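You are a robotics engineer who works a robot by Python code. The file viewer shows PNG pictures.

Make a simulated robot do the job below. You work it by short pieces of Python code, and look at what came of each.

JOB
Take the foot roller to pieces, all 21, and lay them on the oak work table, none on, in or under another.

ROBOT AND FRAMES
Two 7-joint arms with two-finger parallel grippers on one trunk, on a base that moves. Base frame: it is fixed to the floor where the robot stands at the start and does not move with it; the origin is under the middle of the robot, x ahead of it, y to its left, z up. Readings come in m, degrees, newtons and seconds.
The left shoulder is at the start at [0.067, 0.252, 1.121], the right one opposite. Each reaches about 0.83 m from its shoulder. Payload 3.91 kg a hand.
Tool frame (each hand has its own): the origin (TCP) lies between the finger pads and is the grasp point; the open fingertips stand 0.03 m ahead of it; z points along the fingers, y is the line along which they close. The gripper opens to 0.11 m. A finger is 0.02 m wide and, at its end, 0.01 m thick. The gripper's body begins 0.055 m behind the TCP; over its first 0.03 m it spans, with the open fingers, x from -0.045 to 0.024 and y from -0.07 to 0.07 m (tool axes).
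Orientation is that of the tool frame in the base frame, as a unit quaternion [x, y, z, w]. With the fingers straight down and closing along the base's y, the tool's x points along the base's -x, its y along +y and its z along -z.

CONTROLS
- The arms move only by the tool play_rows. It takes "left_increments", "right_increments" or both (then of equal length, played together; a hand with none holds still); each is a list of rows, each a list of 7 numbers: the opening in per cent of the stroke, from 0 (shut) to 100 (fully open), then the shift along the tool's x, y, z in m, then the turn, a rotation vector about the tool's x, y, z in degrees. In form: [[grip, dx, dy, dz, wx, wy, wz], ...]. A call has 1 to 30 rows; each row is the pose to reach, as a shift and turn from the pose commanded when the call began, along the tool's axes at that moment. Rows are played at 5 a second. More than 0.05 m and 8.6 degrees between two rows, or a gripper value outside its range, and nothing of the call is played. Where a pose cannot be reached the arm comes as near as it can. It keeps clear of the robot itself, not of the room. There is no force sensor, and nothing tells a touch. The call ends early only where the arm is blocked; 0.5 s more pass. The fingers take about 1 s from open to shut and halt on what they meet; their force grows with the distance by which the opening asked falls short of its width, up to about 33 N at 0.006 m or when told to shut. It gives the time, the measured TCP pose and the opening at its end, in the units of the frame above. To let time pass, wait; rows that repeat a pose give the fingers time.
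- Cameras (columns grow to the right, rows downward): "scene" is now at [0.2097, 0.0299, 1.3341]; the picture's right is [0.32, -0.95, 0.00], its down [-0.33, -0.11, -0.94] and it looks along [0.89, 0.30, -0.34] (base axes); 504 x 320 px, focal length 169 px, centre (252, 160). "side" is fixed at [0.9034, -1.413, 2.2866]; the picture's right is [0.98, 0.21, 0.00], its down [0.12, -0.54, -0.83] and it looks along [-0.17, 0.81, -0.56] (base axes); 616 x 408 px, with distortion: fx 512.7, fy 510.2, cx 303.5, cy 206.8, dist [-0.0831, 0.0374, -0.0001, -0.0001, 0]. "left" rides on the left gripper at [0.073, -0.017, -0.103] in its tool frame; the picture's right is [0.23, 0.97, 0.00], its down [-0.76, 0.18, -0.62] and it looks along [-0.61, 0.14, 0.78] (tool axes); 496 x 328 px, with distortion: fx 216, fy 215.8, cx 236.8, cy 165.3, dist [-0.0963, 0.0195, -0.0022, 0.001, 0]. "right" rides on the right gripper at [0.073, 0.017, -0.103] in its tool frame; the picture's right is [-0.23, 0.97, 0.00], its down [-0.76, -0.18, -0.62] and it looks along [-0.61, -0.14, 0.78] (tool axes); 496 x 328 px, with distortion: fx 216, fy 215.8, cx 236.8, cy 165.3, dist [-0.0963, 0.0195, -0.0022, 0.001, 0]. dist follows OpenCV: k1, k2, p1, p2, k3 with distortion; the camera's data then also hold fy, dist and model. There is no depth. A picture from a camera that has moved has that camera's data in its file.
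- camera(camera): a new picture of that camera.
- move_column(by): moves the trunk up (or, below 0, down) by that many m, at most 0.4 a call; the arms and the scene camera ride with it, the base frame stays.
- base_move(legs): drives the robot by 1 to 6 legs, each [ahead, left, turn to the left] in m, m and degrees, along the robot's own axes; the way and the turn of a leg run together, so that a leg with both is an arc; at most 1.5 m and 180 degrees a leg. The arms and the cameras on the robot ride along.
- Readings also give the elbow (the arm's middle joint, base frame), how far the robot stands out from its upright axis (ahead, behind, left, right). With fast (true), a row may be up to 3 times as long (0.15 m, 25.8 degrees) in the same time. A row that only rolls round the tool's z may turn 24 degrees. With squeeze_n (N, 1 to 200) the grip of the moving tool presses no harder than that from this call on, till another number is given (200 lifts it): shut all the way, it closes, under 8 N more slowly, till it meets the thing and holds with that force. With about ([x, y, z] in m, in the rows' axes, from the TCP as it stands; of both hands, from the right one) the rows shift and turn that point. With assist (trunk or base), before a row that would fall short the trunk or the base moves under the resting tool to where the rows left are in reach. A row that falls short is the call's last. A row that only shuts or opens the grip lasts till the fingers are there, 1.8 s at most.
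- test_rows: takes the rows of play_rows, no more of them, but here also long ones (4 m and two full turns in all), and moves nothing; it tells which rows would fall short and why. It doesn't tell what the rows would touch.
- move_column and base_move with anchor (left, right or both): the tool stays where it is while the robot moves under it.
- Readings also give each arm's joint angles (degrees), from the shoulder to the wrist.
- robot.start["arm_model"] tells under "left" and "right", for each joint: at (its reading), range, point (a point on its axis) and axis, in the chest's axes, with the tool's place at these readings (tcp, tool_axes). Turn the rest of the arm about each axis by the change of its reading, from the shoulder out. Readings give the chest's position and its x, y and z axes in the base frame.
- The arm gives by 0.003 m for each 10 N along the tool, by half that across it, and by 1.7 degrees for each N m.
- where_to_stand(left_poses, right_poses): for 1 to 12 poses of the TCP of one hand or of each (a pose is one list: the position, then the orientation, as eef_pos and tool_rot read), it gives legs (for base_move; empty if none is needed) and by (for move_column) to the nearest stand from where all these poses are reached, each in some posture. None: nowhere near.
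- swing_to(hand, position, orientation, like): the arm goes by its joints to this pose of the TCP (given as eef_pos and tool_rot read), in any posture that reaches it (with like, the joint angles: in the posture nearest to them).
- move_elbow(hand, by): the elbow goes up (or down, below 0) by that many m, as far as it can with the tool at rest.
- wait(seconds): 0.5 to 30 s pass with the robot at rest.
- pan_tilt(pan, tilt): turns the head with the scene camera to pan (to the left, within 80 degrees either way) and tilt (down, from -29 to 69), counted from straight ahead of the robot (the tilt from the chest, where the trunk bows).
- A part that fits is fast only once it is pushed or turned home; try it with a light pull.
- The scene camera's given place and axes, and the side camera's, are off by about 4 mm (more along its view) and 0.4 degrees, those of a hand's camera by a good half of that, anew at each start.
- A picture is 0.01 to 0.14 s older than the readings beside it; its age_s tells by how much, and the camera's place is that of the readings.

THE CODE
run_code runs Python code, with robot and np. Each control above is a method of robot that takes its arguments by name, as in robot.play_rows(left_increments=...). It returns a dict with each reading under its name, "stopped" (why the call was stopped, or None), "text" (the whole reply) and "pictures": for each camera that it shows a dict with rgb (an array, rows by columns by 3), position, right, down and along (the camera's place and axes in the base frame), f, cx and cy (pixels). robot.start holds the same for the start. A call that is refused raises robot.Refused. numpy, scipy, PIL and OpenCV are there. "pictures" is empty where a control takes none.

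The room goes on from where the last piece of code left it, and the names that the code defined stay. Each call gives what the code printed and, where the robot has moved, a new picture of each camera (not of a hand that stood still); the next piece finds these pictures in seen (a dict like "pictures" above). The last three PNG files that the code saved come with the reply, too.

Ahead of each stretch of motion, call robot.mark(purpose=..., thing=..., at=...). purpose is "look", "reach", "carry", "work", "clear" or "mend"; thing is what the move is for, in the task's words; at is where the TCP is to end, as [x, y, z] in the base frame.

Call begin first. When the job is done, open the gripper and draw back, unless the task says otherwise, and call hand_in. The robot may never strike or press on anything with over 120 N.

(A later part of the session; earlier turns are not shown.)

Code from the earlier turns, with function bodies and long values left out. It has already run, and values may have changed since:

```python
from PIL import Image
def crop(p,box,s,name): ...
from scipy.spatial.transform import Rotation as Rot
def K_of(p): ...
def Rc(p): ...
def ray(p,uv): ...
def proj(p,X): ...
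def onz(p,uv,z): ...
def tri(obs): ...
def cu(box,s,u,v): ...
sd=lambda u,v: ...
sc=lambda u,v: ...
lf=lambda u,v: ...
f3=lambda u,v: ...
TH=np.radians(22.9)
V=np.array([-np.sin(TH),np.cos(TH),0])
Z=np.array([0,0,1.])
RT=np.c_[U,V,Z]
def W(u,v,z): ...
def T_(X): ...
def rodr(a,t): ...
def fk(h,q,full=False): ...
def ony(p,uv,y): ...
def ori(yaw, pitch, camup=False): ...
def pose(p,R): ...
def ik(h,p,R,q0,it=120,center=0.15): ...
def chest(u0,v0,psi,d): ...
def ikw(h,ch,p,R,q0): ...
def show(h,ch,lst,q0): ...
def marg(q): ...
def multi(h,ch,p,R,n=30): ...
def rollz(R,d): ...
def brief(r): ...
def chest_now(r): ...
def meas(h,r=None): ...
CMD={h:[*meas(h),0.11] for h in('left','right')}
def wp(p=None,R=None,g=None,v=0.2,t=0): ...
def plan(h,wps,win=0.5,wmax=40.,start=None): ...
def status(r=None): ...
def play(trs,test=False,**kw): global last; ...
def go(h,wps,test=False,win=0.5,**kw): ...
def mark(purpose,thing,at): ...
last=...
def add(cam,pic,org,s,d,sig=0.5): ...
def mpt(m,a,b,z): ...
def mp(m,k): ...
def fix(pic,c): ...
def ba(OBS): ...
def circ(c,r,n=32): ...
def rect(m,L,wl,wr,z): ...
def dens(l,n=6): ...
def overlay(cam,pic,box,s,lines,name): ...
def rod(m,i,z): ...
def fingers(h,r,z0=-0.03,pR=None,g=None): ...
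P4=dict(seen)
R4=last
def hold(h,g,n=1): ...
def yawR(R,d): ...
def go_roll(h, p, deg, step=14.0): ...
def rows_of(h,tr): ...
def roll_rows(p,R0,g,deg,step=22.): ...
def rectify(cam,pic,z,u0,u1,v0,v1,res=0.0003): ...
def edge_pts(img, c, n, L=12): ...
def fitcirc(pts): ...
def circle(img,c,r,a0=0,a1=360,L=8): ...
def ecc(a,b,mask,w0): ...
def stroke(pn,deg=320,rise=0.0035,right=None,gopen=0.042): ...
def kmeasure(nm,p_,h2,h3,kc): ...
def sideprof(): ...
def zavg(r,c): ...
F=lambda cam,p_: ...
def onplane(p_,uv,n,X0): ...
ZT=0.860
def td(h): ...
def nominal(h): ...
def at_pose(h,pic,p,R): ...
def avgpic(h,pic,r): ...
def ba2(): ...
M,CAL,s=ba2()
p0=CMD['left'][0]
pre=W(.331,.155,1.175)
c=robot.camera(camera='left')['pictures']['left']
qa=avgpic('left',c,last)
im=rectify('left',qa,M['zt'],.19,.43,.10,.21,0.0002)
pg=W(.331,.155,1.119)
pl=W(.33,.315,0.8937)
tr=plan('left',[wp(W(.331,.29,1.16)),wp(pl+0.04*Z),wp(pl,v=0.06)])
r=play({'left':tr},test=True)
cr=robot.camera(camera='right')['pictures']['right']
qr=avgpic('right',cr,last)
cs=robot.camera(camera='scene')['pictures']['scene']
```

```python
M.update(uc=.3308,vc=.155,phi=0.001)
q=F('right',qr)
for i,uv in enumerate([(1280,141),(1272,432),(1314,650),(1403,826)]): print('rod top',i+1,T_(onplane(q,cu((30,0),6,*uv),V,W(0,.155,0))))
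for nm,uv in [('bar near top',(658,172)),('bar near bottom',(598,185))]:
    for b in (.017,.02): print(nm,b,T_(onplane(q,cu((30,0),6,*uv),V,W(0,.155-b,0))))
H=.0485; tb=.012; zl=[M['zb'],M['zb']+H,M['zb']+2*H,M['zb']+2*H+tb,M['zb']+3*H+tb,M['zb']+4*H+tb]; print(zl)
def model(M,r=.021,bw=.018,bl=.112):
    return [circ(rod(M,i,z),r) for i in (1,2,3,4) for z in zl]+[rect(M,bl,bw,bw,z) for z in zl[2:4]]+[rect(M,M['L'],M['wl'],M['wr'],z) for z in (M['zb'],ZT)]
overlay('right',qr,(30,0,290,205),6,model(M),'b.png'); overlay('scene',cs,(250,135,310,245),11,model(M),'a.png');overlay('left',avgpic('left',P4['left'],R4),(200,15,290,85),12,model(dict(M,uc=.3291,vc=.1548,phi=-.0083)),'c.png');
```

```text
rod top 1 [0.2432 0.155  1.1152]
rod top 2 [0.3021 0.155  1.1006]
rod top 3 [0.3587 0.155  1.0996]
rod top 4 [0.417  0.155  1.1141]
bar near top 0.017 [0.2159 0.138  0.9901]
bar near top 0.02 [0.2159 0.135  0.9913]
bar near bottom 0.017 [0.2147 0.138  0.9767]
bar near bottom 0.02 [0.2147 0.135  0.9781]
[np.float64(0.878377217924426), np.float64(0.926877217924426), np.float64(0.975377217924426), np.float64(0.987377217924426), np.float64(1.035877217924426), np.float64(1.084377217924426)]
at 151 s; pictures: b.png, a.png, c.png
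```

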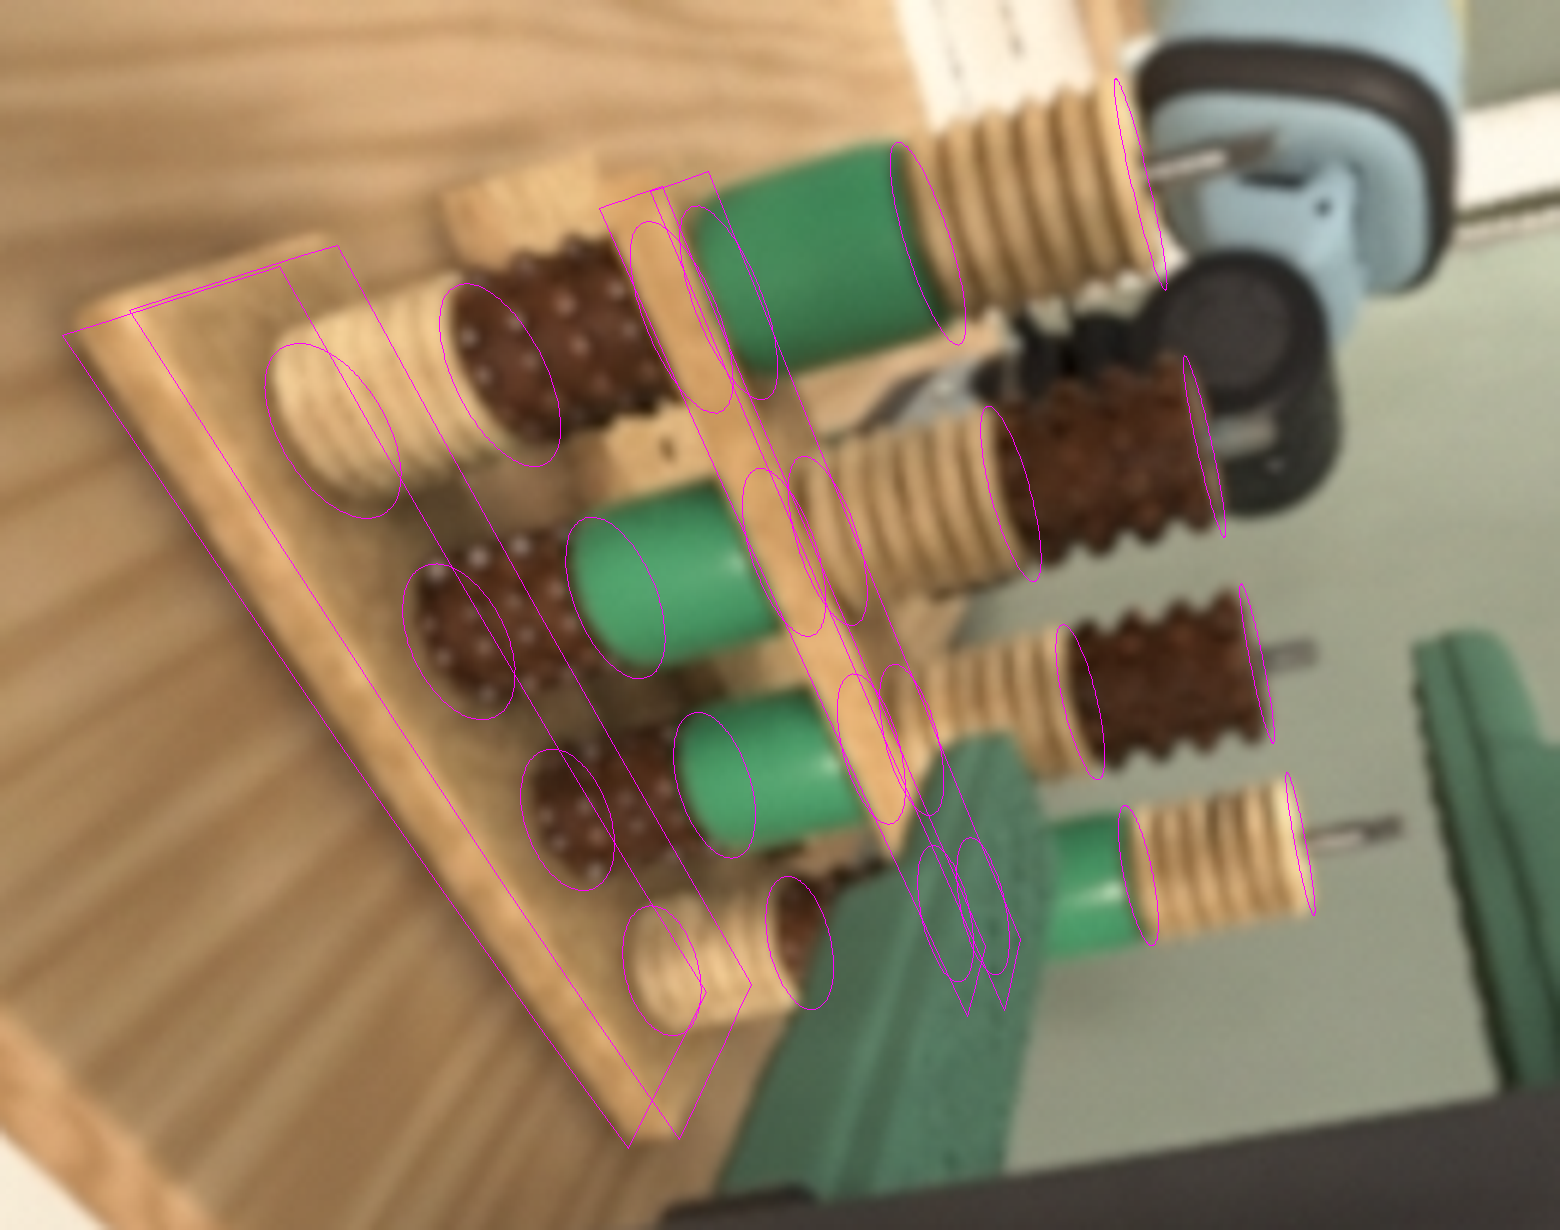

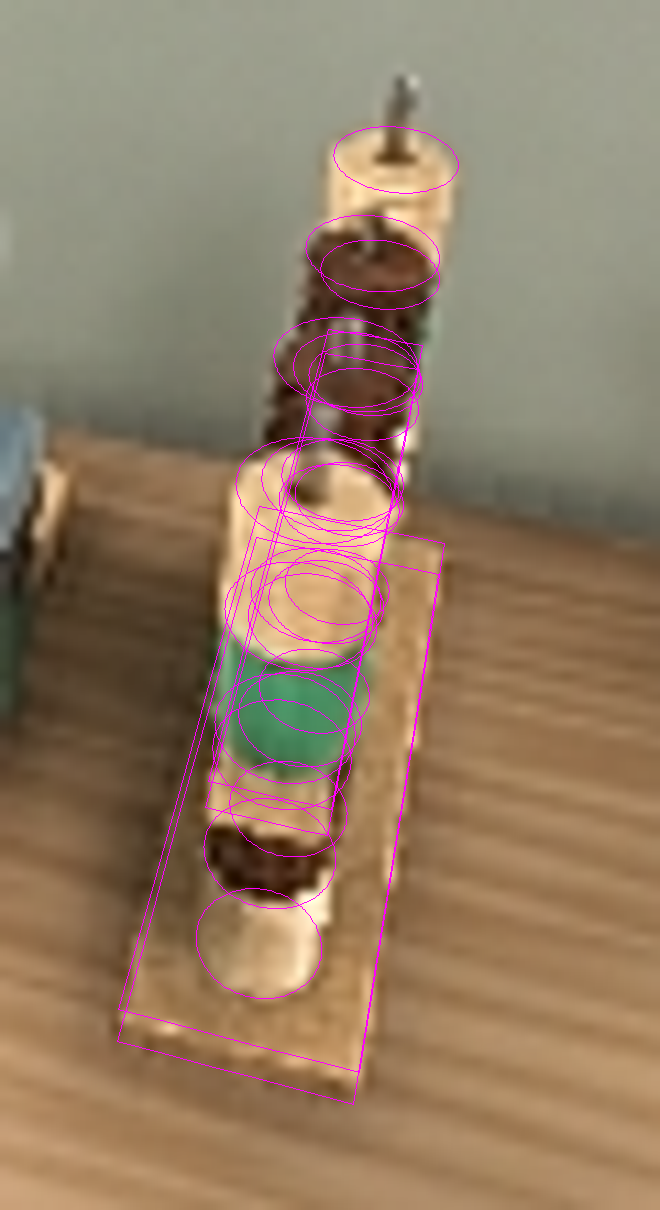

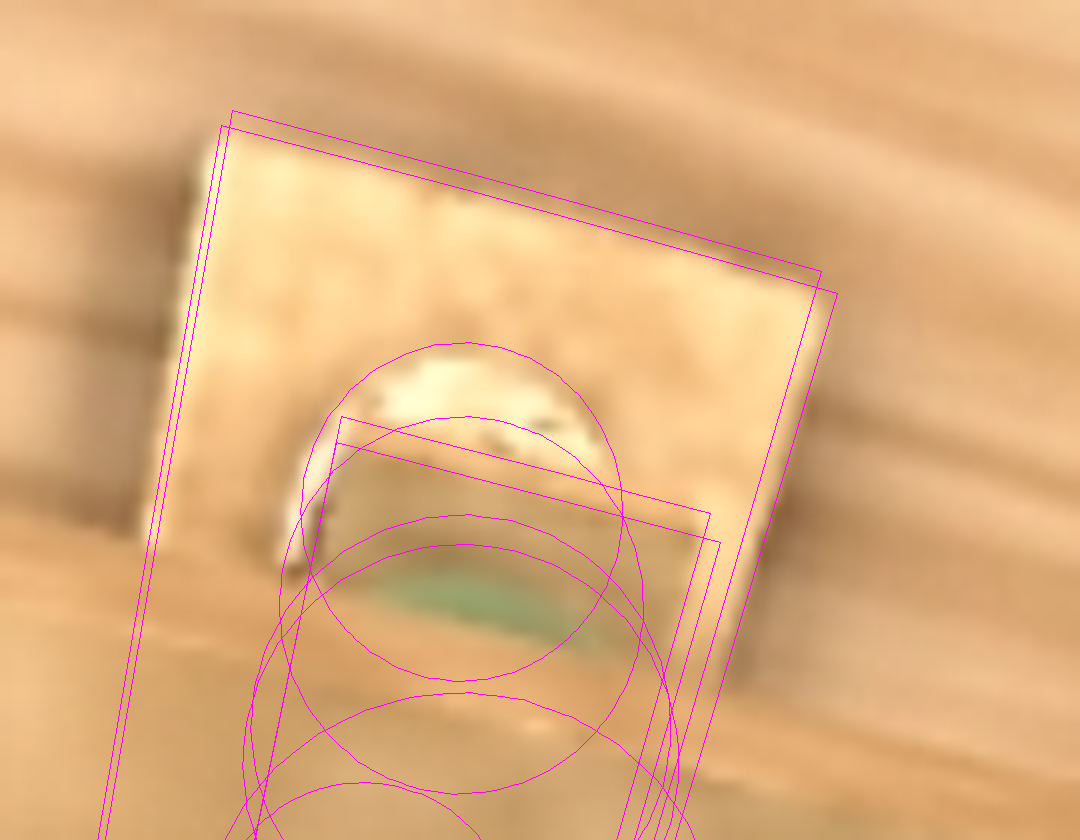

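```python
RR=.0215
ROD_TOP={1:1.1155,2:1.101,3:1.101,4:1.1155}
LV={1:zl[0],2:zl[1],3:zl[3],4:zl[4]}   # underside of each level
ON={(i,l) for i in(1,2,3,4) for l in(1,2,3,4)}; BAR_ON=True
PUT=[]  # (centre on table, radius, height)
PUT+=[(W(.12,.33,ZT),.015,.021),(W(.12,.40,ZT),.015,.021)]
FLAT=[(W(.331,.315,ZT),.123,.04,.018)]
def cylpts(c,r,h,d=.004):
    t=np.linspace(0,2*np.pi,int(2*np.pi*r/d)+4,endpoint=False); ring=np.c_[np.cos(t),np.sin(t),0*t]
    return np.concatenate([c+r*ring+z*Z for z in np.linspace(0,h,int(h/d)+2)]+[c+k*r*ring+h*Z for k in(.33,.66)])
def boxpts(c,a,b,h,phi=0,d=.005):
    g=np.array([[x,y,z] for x in np.linspace(-a,a,int(2*a/d)+2) for y in np.linspace(-b,b,int(2*b/d)+2) for z in (h/2,h)])
    return c+g@(Rot.from_euler('z',TH+phi).as_matrix()).T
def world(skip=()):
    w={}
    for i in(1,2,3,4): w['rod%d'%i]=cylpts(rod(M,i,M['zb']),.003,ROD_TOP[i]-M['zb'])
    for i,l in ON: w['r%d%d'%(i,l)]=cylpts(rod(M,i,LV[l]),RR,H)
    if BAR_ON: w['bar']=boxpts(mpt(M,0,0,zl[2]),.113,.018,tb,M['phi'])
    w['base']=boxpts(mpt(M,0,0,ZT),M['L'],.0395,.0185,M['phi'])
    for k,(c,r,h) in enumerate(PUT): w['put%d'%k]=cylpts(c,r,h)
    for k,(c,a,b,h) in enumerate(FLAT): w['flat%d'%k]=boxpts(c,a,b,h)
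    return {k:v for k,v in w.items() if k not in skip}
def handboxes(g):
    w=g/2; B={}
    for s_ in(1,-1):
        ys=lambda a,b:sorted((s_*a,s_*b))
        B['tip%d'%s_]=[(-.01,.01),ys(w,w+.0105),(.003,.031)]; B['fin%d'%s_]=[(-.012,.012),ys(w,w+.017),(-.055,.003)]
    B['body']=[(-.024,.024),(-.07,.07),(-.105,-.055)]; B['bump']=[(-.045,-.024),(-.07,.07),(-.095,-.055)]
    B['flange']=[(-.036,.036),(-.036,.036),(-.16,-.105)]; B['wrist']=[(-.042,.042),(-.042,.042),(-.225,-.16)]; B['cam']=[(.036,.102),(-.032,-.002),(-.135,-.092)]
    return {k:np.array(v) for k,v in B.items()}
def check(tr,skip=(),held=None,gheld=None,show=4,start=None):
    w=world(skip); nm=np.concatenate([[k]*len(v) for k,v in w.items()]); X=np.concatenate(list(w.values())); best={}
    full=[tuple(start or CMD['left'])]+tr; d2=[]
    for a,b in zip(full[:-1],full[1:]):
        for s_ in(.33,.67,1): d2.append((a[0]+s_*(b[0]-a[0]),a[1]@Rot.from_rotvec(s_*Rot.from_matrix(a[1].T@b[1]).as_rotvec()).as_matrix(),a[2]+s_*(b[2]-a[2])))
    def upd(k,d): best[k]=min(best.get(k,9),d)
    for p,R,g in d2:
        near=np.linalg.norm(X-p,axis=1)<.28; Y=(X[near]-p)@R; n_=nm[near]
        for k,b in handboxes(gheld or g).items():
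            cs_=np.array([[x,y,z] for x in b[0] for y in b[1] for z in b[2]])@R.T+p
            upd((k,'table'),cs_[:,2].min()-ZT); tt=T_(cs_); upd((k,'wall'),(np.where(tt[:,2]>1.305,.479,.503)-tt[:,0]).min())
            if len(Y):
                qq=abs(Y-b.mean(1))-(b[:,1]-b[:,0])/2; d=np.linalg.norm(np.maximum(qq,0),axis=1)+np.minimum(qq.max(1),0); j=d.argmin(); upd((k,n_[j]),d[j])
        if held is not None and len(Y):
            c0,own=held; c=p+R@c0; D=X[near]-c; ok=~np.isin(n_,own)
            qq=np.c_[np.hypot(D[:,0],D[:,1])-RR,abs(D[:,2]-H/2)-H/2][ok]
            if len(qq):
                d=np.linalg.norm(np.maximum(qq,0),axis=1)+np.minimum(qq.max(1),0); j=d.argmin(); upd(('held',n_[ok][j]),d[j])
            i=int(own[0][3]); off=np.linalg.norm((c-rod(M,i,0))[:2])
            if c[2]<ROD_TOP[i]+.002:
                if off<.012: best['offrod']=max(best.get('offrod',0),off)
                else: upd(('held','own rod'),off-RR-.003)
    off=best.pop('offrod',None)
    print('  clearance mm:',[(k[0],str(k[1]),round(float(d)*1000,1)) for k,d in sorted(best.items(),key=lambda x:x[1])[:show]],'' if off is None else 'off rod %.1f'%(off*1000),'rows',len(tr))
    return min(best.values())
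def leave_td(gopen):
    p0,R0,_=CMD['left']; return [(p0,R0,gopen)],(p0,R0,gopen)
def td_reach(i,l,gopen=.058,via=None):
    zt_=LV[l]+.0355 if l==4 else 1.0515
    pg=rod(M,i,zt_); first,st=leave_td(gopen); p0=st[0]; t0=T_(p0); tg=T_(pg); zh=1.165
    wps=[wp(p0+.075*Z,v=.18)]+(via or [wp(W(t0[0]+.01,t0[1]+.3*(tg[1]-t0[1]),zh),g=.062)])+[wp(W(tg[0]-(.012 if i==4 else 0),tg[1],zh),td(180),.062),wp(pg+.03*Z,v=.15),wp(pg,v=.1)]
    return first+plan('left',wps,start=st),pg
def td_carry(i,l,spot,start=None):
    st=start or CMD['left']; pg=st[0]; off=pg[2]-LV[l]; pl=W(*spot,ZT+off); zc=ROD_TOP[i]+off
    ztop=max(zc+.028,1.1155+off+.018)
    wps=[wp(np.r_[pg[:2],ztop],v=.13),wp(W(max(spot[0],.15),.155+.7*(spot[1]-.155),1.1155+off+.015)),wp(pl+.09*Z),wp(pl+.03*Z),wp(pl,v=.06)]
    return plan('left',wps,start=st),pl,(st[1].T@(rod(M,i,LV[l])-pg),['rod%d'%i,'bar']+['r%d%d'%(i,k) for k in range(1,l)])
SPOT={(1,4):(.135,.06),(2,4):(.06,.06),(3,4):(.135,.135),(4,4):(.06,.135),(2,3):(.06,.21),(3,3):(.06,.285)}
tr,pg=td_reach(1,4,.097,via=[wp(W(.27,.27,1.165),g=.07)]); check(tr,skip=['flat0'])
tr2,pl,held=td_carry(1,4,SPOT[1,4],start=(pg,td(180),0)); check(tr2,skip=['r14'],held=held,gheld=.042,start=(pg,td(180),0))
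play({'left':tr},test=True); play({'left':tr+tr2},test=True);
```

```text
clearance mm: [('tip1', 'table', 2.7), ('tip-1', 'table', 2.7), ('tip-1', 'r14', 9.4), ('fin-1', 'r14', 9.5)]  rows 18
  clearance mm: [('tip1', 'table', 4.5), ('tip-1', 'table', 4.5), ('tip1', 'r13', 6.1), ('tip-1', 'r13', 6.1)] off rod 1.2 rows 19
rows 18 | every row is in reach
rows 37 | every row is in reach
at 151 s; pictures: scene, side
```

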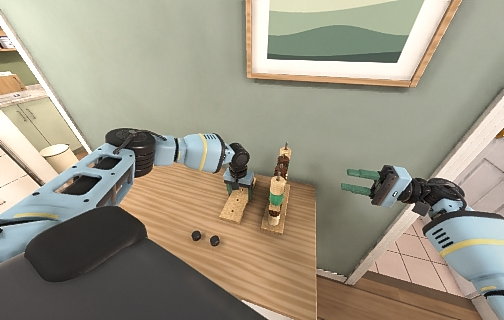

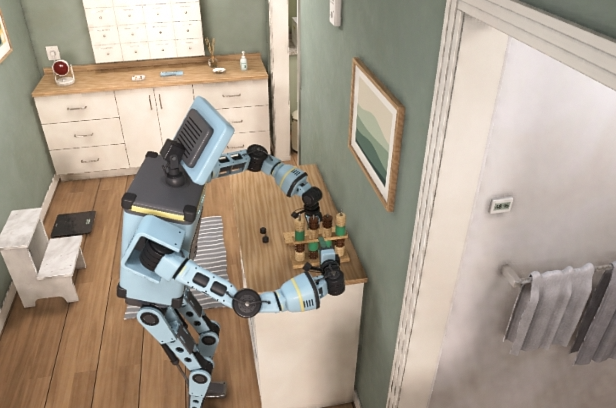

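```python
NAME={(1,4):'ribbed',(4,4):'ribbed',(2,4):'knobbly',(3,4):'knobbly',(1,3):'green',(4,3):'green',(2,3):'ribbed',(3,3):'ribbed',(1,2):'knobbly',(4,2):'knobbly',(2,2):'green',(3,2):'green',(1,1):'ribbed',(4,1):'ribbed',(2,1):'knobbly',(3,1):'knobbly'}
def lstat(tag):
    p,R=meas('left'); c=CMD['left']; d=(p-c[0])@RT*1000
    print(' ',tag,T_(p),'dev',d.round(1),'open',last['left_opening'],'q',np.round(last['left_joint angles']).astype(int),'elbow z',last['left_elbow'][2],'t',last['clock']); return d
def safe(tr):
    t=play({'left':tr},test=True)['text']; assert 'every row' in t
def run_marked(tr,n_clear,thing_clear,thing,pg):
    mark('reach',thing,pg); play({'left':tr})
def td_cycle(i,l,gopen=.058,via=None,skip=()):
    thing='%s roller of rod %d, level %d'%(NAME[i,l],i,l)
    tr,pg=td_reach(i,l,gopen,via); assert check(tr,skip=skip)>0.002
    tr2,pl,held=td_carry(i,l,SPOT[i,l],start=(pg,td(180),0)); assert check(tr2,skip=['r%d%d'%(i,l)],held=held,gheld=.042,start=(pg,td(180),0))>0.002
    safe(tr+tr2)
    mark('clear','the piece just set down',CMD['left'][0]); 
    mark('reach',thing,pg); play({'left':tr+[(pg,td(180),0.0)]}); d=lstat('gripped')
    assert .036<last['left_opening']<.047 and abs(d).max()<3.5
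    mark('carry',thing,pl); play({'left':tr2}); ON.discard((i,l)); PUT.append((W(*SPOT[i,l],ZT),RR,H)); d=lstat('set down')
    assert .036<last['left_opening']<.047 and abs(d).max()<4.5
td_cycle(1,4,.097,via=[wp(W(.27,.27,1.165),g=.07)],skip=['flat0'])
```

```text
clearance mm: [('tip1', 'table', 2.7), ('tip-1', 'table', 2.7), ('tip-1', 'r14', 9.4), ('fin-1', 'r14', 9.5)]  rows 18
  clearance mm: [('tip1', 'table', 4.5), ('tip-1', 'table', 4.5), ('tip1', 'r13', 6.1), ('tip-1', 'r13', 6.1)] off rod 1.2 rows 19
rows 37 | every row is in reach
  gripped [0.244  0.1542 1.0708] dev [-1.  -0.7 -0.6] open 0.0406 q [ 117   32 -103   96  100  -83   74] elbow z 1.2936 t 156.2
  set down [0.1361 0.0604 0.8951] dev [ 1.1  0.4 -0.4] open 0.0406 q [ 103   15 -114  101   84  -66   99] elbow z 1.211 t 160.3
at 160 s; pictures: scene, left, side
```

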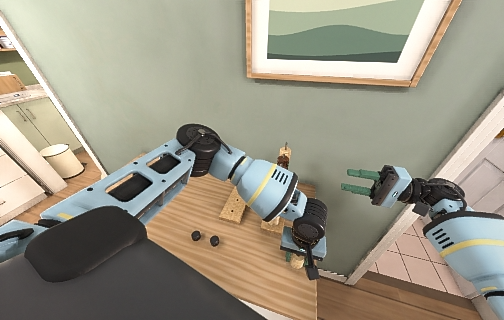

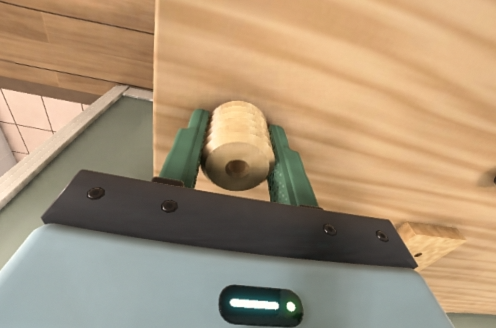

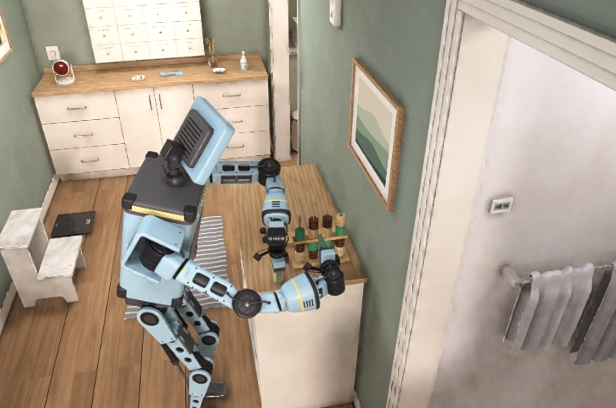

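```python
print(T_(last['left_elbow']))
def td_cycle(i,l,gopen=.058,via=None,skip=()):
    thing='%s roller of rod %d, level %d'%(NAME[i,l],i,l)
    tr,pg=td_reach(i,l,gopen,via); assert check(tr,skip=list(skip)+['put%d'%(len(PUT)-1)])>0.002
    tr2,pl,held=td_carry(i,l,SPOT[i,l],start=(pg,td(180),0)); assert check(tr2,skip=['r%d%d'%(i,l)],held=held,gheld=.042,start=(pg,td(180),0))>0.002
    safe(tr+tr2)
    mark('clear','the roller just set down',CMD['left'][0]); play({'left':tr[:1]})
    mark('reach',thing,pg); play({'left':tr[1:]+[(pg,td(180),0.0)]}); d=lstat('gripped')
    assert .036<last['left_opening']<.047 and abs(d).max()<3.5
    mark('carry',thing,pl); play({'left':tr2}); ON.discard((i,l)); PUT.append((W(*SPOT[i,l],ZT),RR,H)); d=lstat('set down'); print(T_(last['left_elbow']))
    assert .036<last['left_opening']<.047 and abs(d).max()<4.5
ZT=0.8596
td_cycle(2,4)
```

```text
[0.1488 0.3417 1.211 ]
  clearance mm: [('tip1', 'table', 4.9), ('tip-1', 'table', 4.9), ('fin-1', 'r24', 9.5), ('tip-1', 'r24', 9.5)]  rows 19
  clearance mm: [('tip1', 'table', 4.5), ('tip-1', 'table', 4.5), ('tip1', 'r23', 6.3), ('tip-1', 'r23', 6.3)] off rod 0.2 rows 20
rows 39 | every row is in reach
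  gripped [0.302  0.1545 1.0723] dev [-0.2 -0.4  0.9] open 0.0406 q [ 115   28 -103   81  101  -84   63] elbow z 1.2861 t 166.0
  set down [0.0609 0.0592 0.8964] dev [ 0.9 -0.8  1.3] open 0.0001 q [ 104   12 -117  113   79  -65  114] elbow z 1.2193 t 170.4
[0.1478 0.3222 1.2193]
Traceback (most recent call last):
  File "code56", line 14, in <module>
    td_cycle(2,4)
    ~~~~~~~~^^^^^
  File "code56", line 12, in td_cycle
    assert .036<last['left_opening']<.047 and abs(d).max()<4.5
           ^^^^^^^^^^^^^^^^^^^^^^^^^^^^^^^^^^^^^^^^^^^^^^^^^^^
AssertionError
at 171 s; pictures: scene, left, side
```

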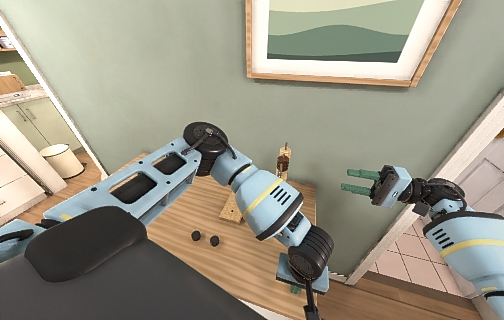

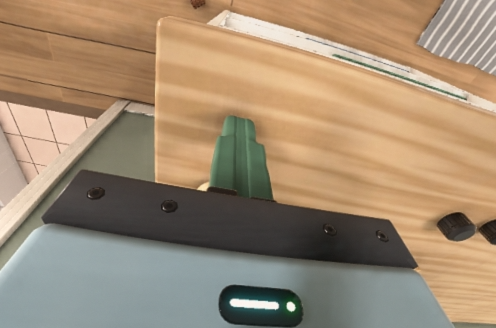

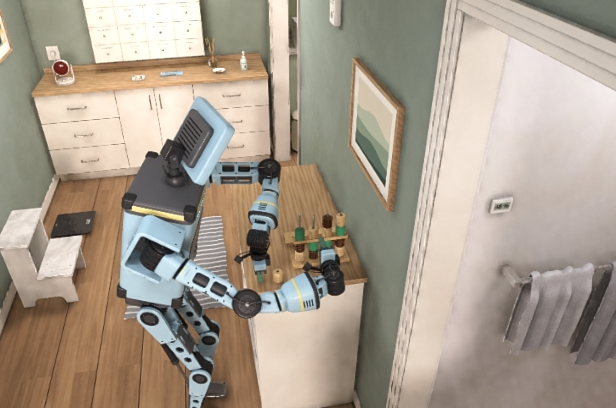

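```python
P7=dict(seen); R7=last
crop(P7['left'],(140,0,280,60),10,'a.png')
crop(P7['side'],(150,190,380,408),6,'b.png')
cr=robot.camera(camera='right')['pictures']['right']; overlay('right',avgpic('right',cr,last),(0,0,290,205),5,model(M),'c.png');
```

```text
at 173 s; pictures: a.png, b.png, c.png
```

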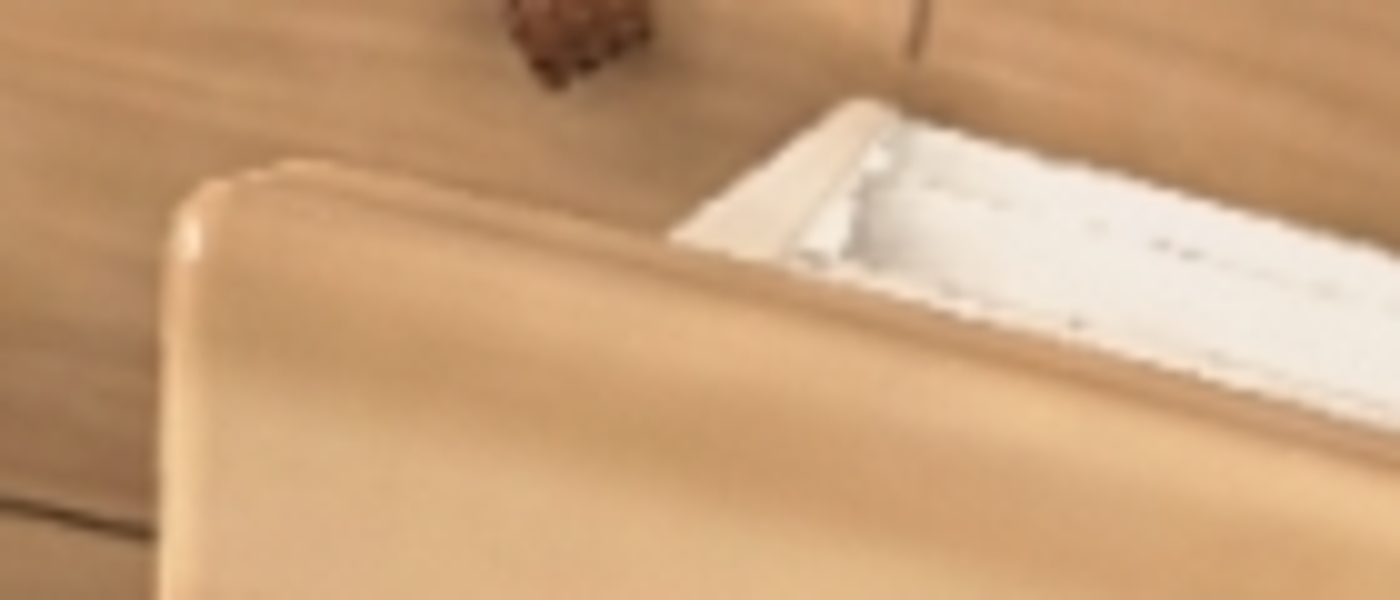

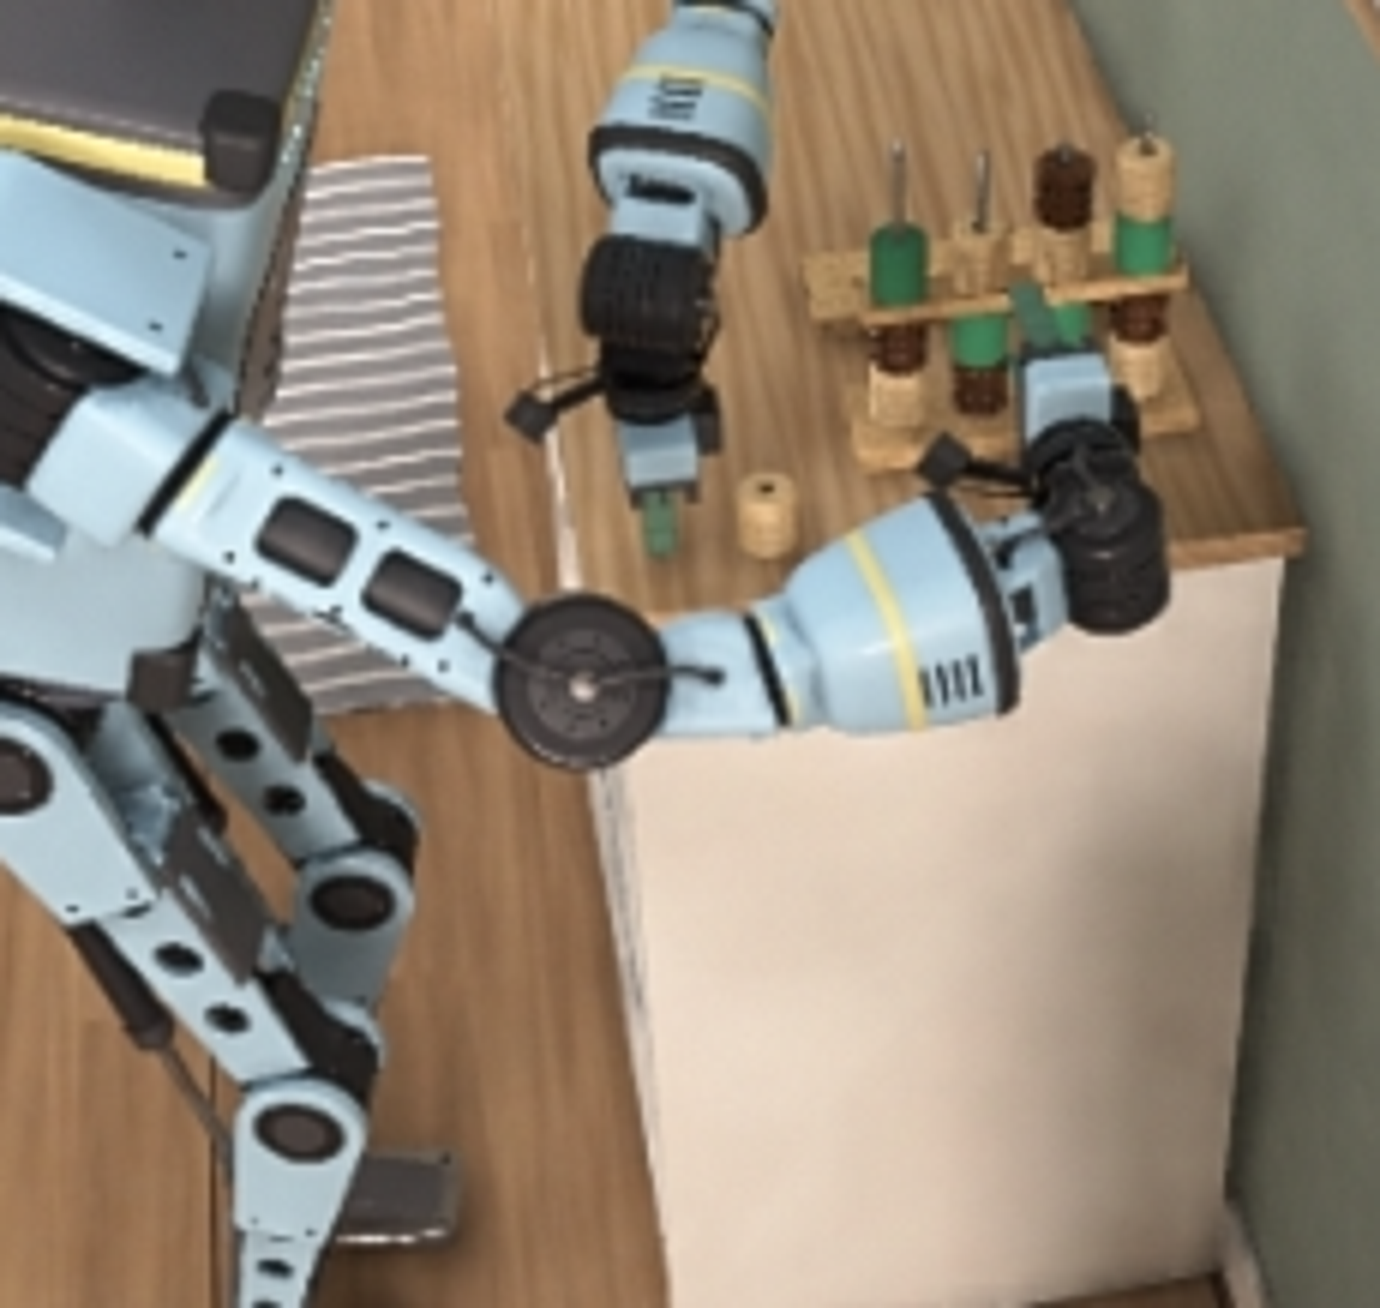

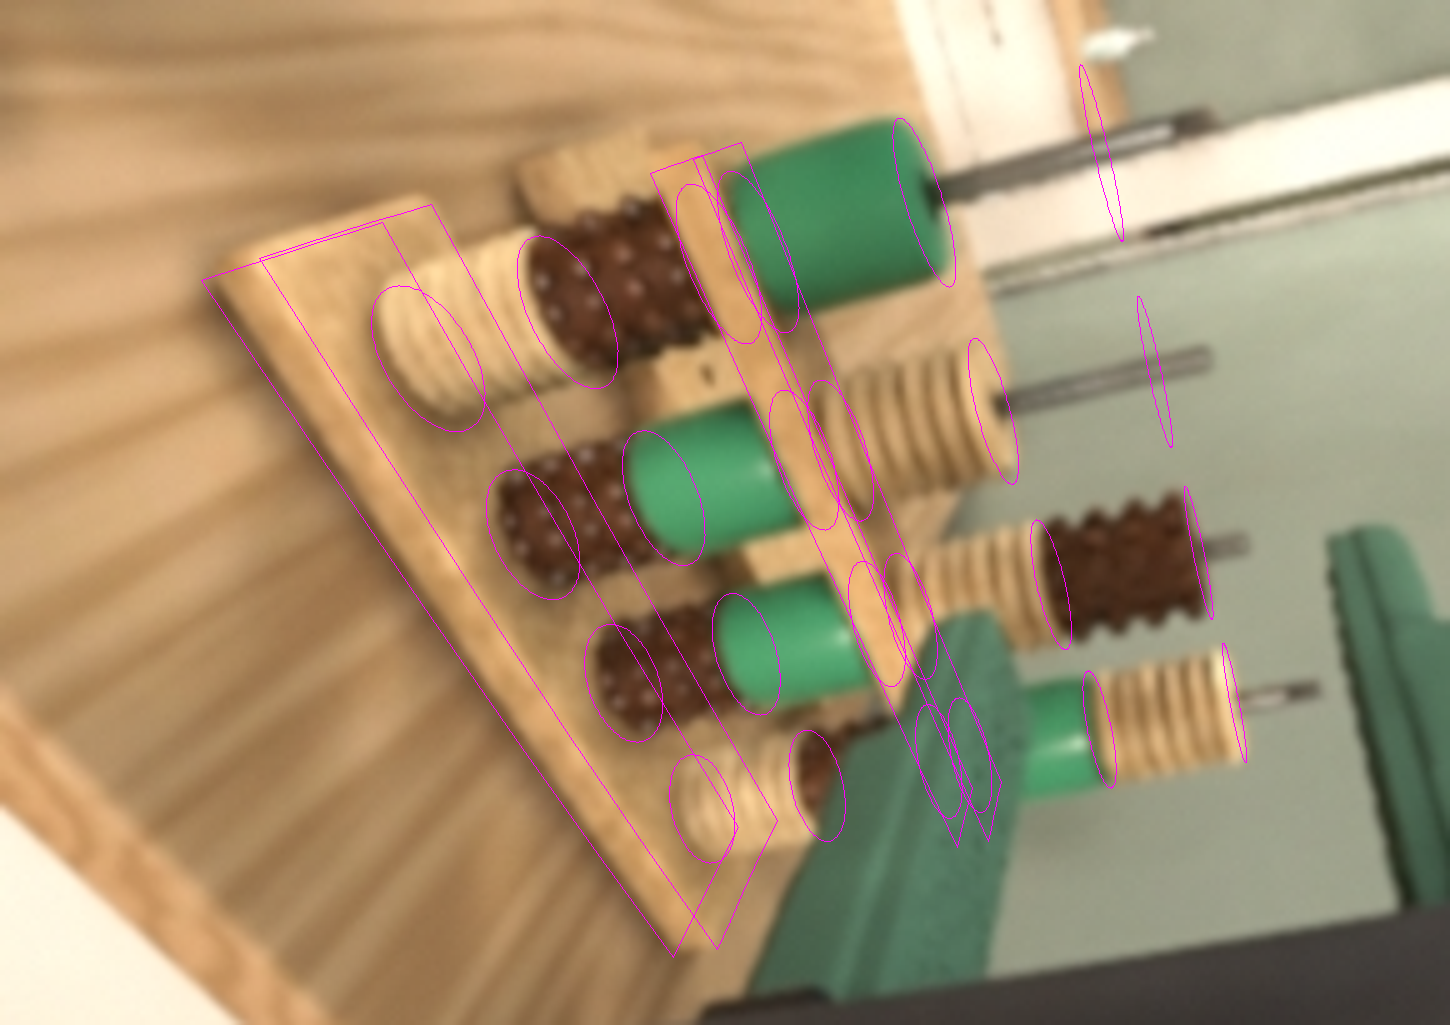

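```python
q=F('left',avgpic('left',P7['left'],R7)); print('then',T_(onz(q,(198,2),0.021)))
c=robot.camera(camera='left')['pictures']['left']; cs=robot.camera(camera='scene')['pictures']['scene']; cd=robot.camera(camera='side')['pictures']['side']
crop(c,(0,0,496,200),3,'a.png'); crop(cs,(200,160,504,320),5,'b.png'); crop(cd,(100,260,420,408),5,'c.png')
```

```text
then [ 0.0245 -0.0993  0.021 ]
at 173 s; pictures: a.png, b.png, c.png
```

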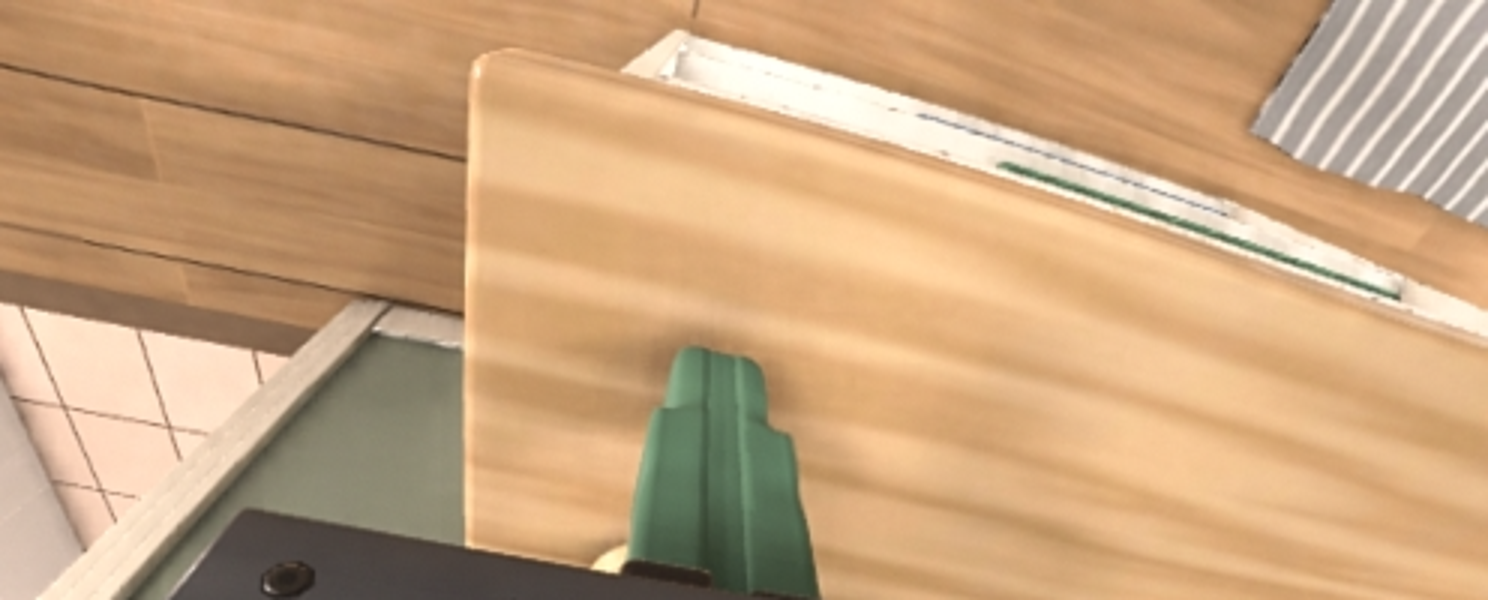

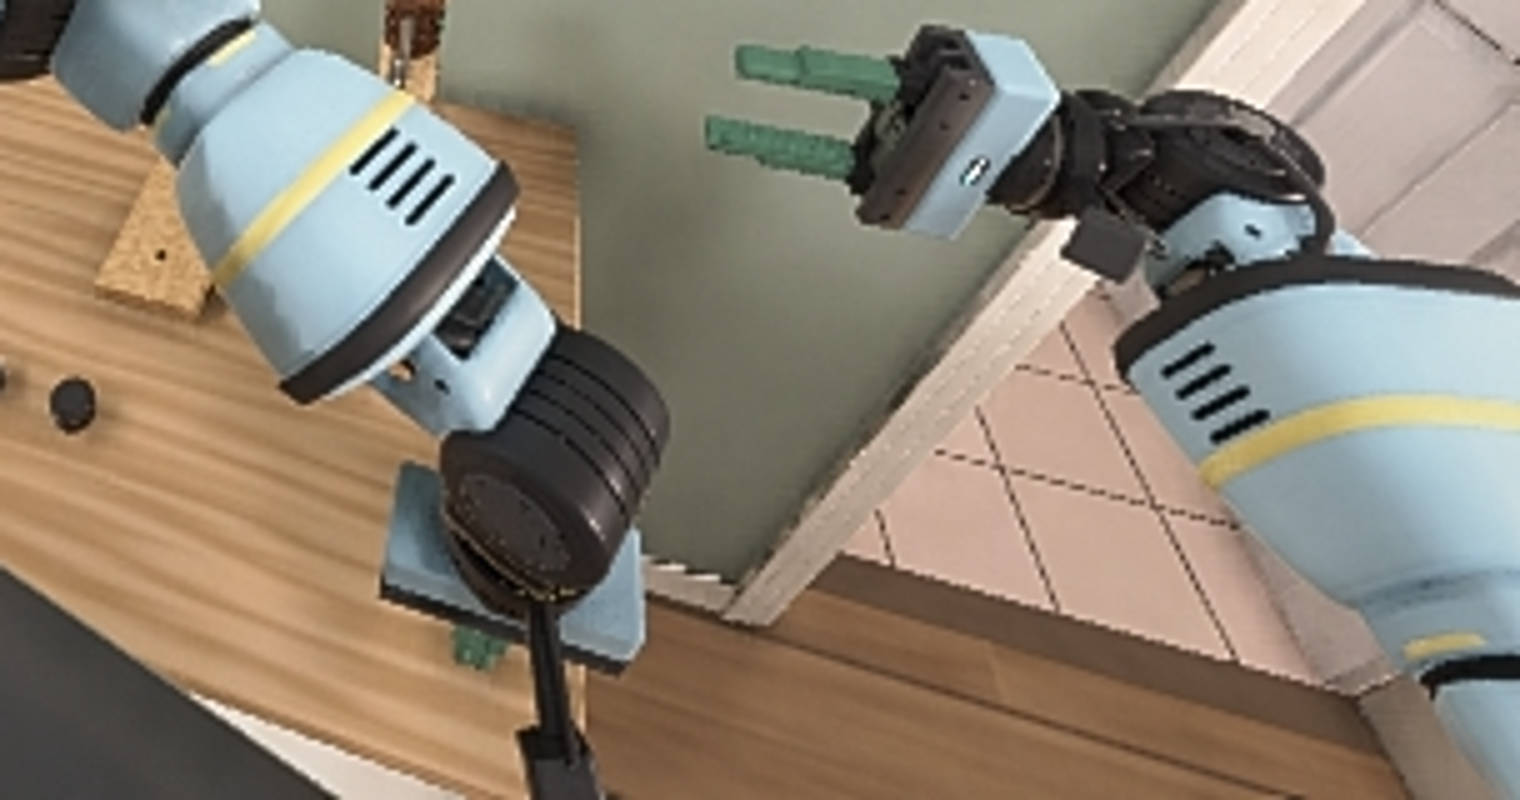

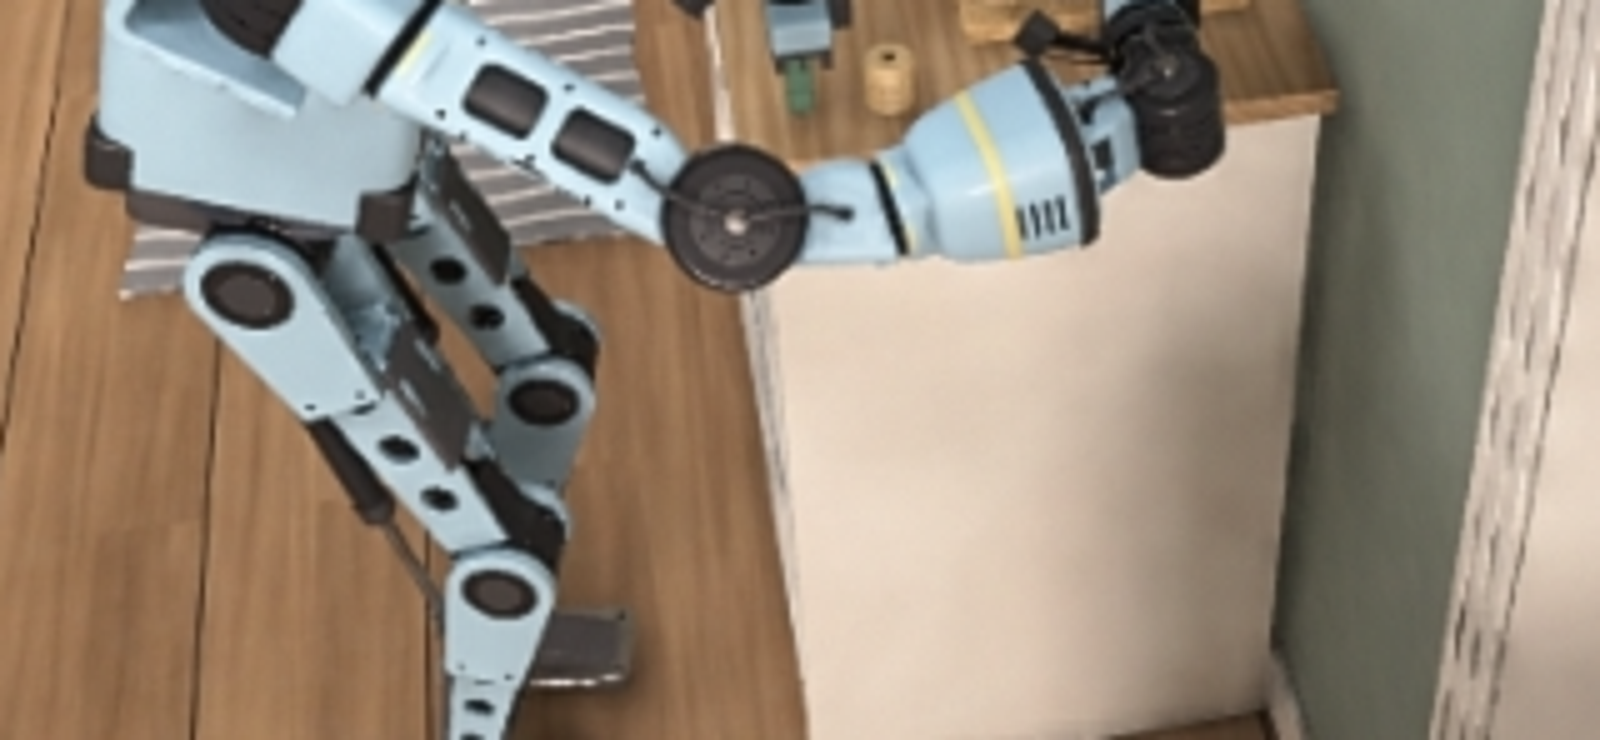

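```python
ln=[circ(W(.135,.06,z),.021) for z in (ZT,ZT+H)]+[circ(W(.12,.33,z),.0145) for z in (ZT,ZT+.02)]
overlay('side',cd,(250,245,310,300),14,ln,'a.png')
overlay('left',avgpic('left',c,last),(170,150,290,215),9,ln,'b.png')
print(robot.camera(camera='left')['text'])
```

```text
taken
at 173 s; pictures: a.png, b.png
```

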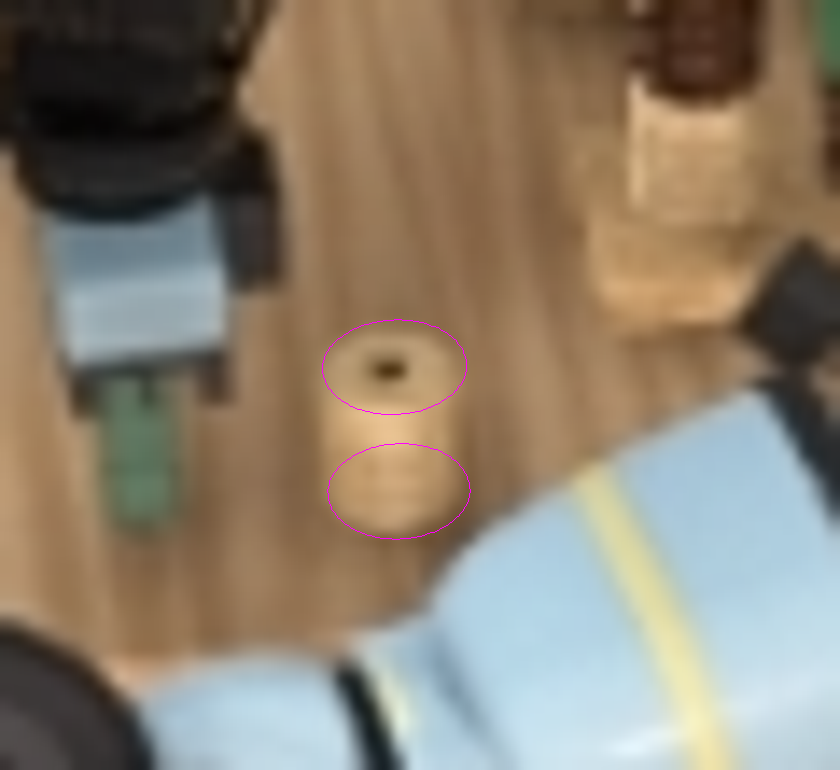

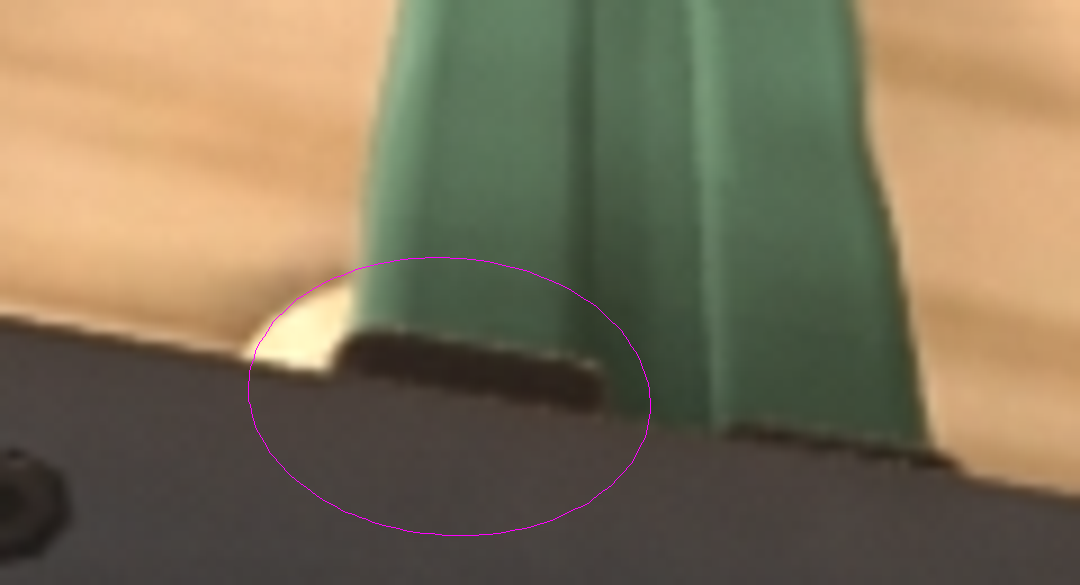

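```python
PUT.pop(); ZT=0.8598
i,l=3,4; thing='knobbly roller of rod 3, level 4'
pg=rod(M,i,LV[l]+.0355); p0=CMD['left'][0]
tr=plan('left',[wp(p0+.075*Z,g=.02,v=.18),wp(W(.09,.09,1.165),g=.062),wp(W(T_(pg)[0],T_(pg)[1],1.165),td(180),.062),wp(pg+.03*Z,v=.15),wp(pg,v=.1)])
check(tr); safe(tr)
mark('reach',thing,pg); play({'left':tr}); lstat('around'); g0=robot.camera(camera='left')['pictures']['left']
play({'left':hold('left',0.0)},squeeze_n=14); lstat('gripped'); g1=robot.camera(camera='left')['pictures']['left']
mark('carry',thing,pg+.035*Z); go('left',[wp(pg+.035*Z,v=.06)],win=.3); lstat('lifted'); g2=robot.camera(camera='left')['pictures']['left']
def strip(ps,box,s,name,gam=.7): Image.fromarray(np.hstack([np.array(Image.fromarray(p_['rgb']).crop(box).resize(((box[2]-box[0])*s,(box[3]-box[1])*s),Image.BICUBIC)) for p_ in ps])).point(lambda x:255*(x/255)**gam).save(name)
strip([g0,g1,g2],(175,80,300,210),5,'a.png')
```

```text
clearance mm: [('tip1', 'table', 6.5), ('tip-1', 'table', 6.5), ('tip-1', 'r34', 9.5), ('fin-1', 'r34', 9.5)]  rows 21
rows 21 | every row is in reach
  around [0.3584 0.1542 1.0723] dev [-1.  -0.8  0.9] open 0.0622 q [ 113   22 -103   63  102  -86   52] elbow z 1.2801 t 177.0
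  gripped [0.3584 0.1544 1.0722] dev [-1.  -0.6  0.8] open 0.0412 q [ 113   22 -102   63  102  -86   52] elbow z 1.2801 t 178.6
  lifted [0.3582 0.1543 1.1059] dev [-1.2 -0.7 -0.5] open 0.0412 q [ 116   22 -101   62  103  -89   51] elbow z 1.2927 t 180.0
at 180 s; pictures: scene, left, side, a.png
```

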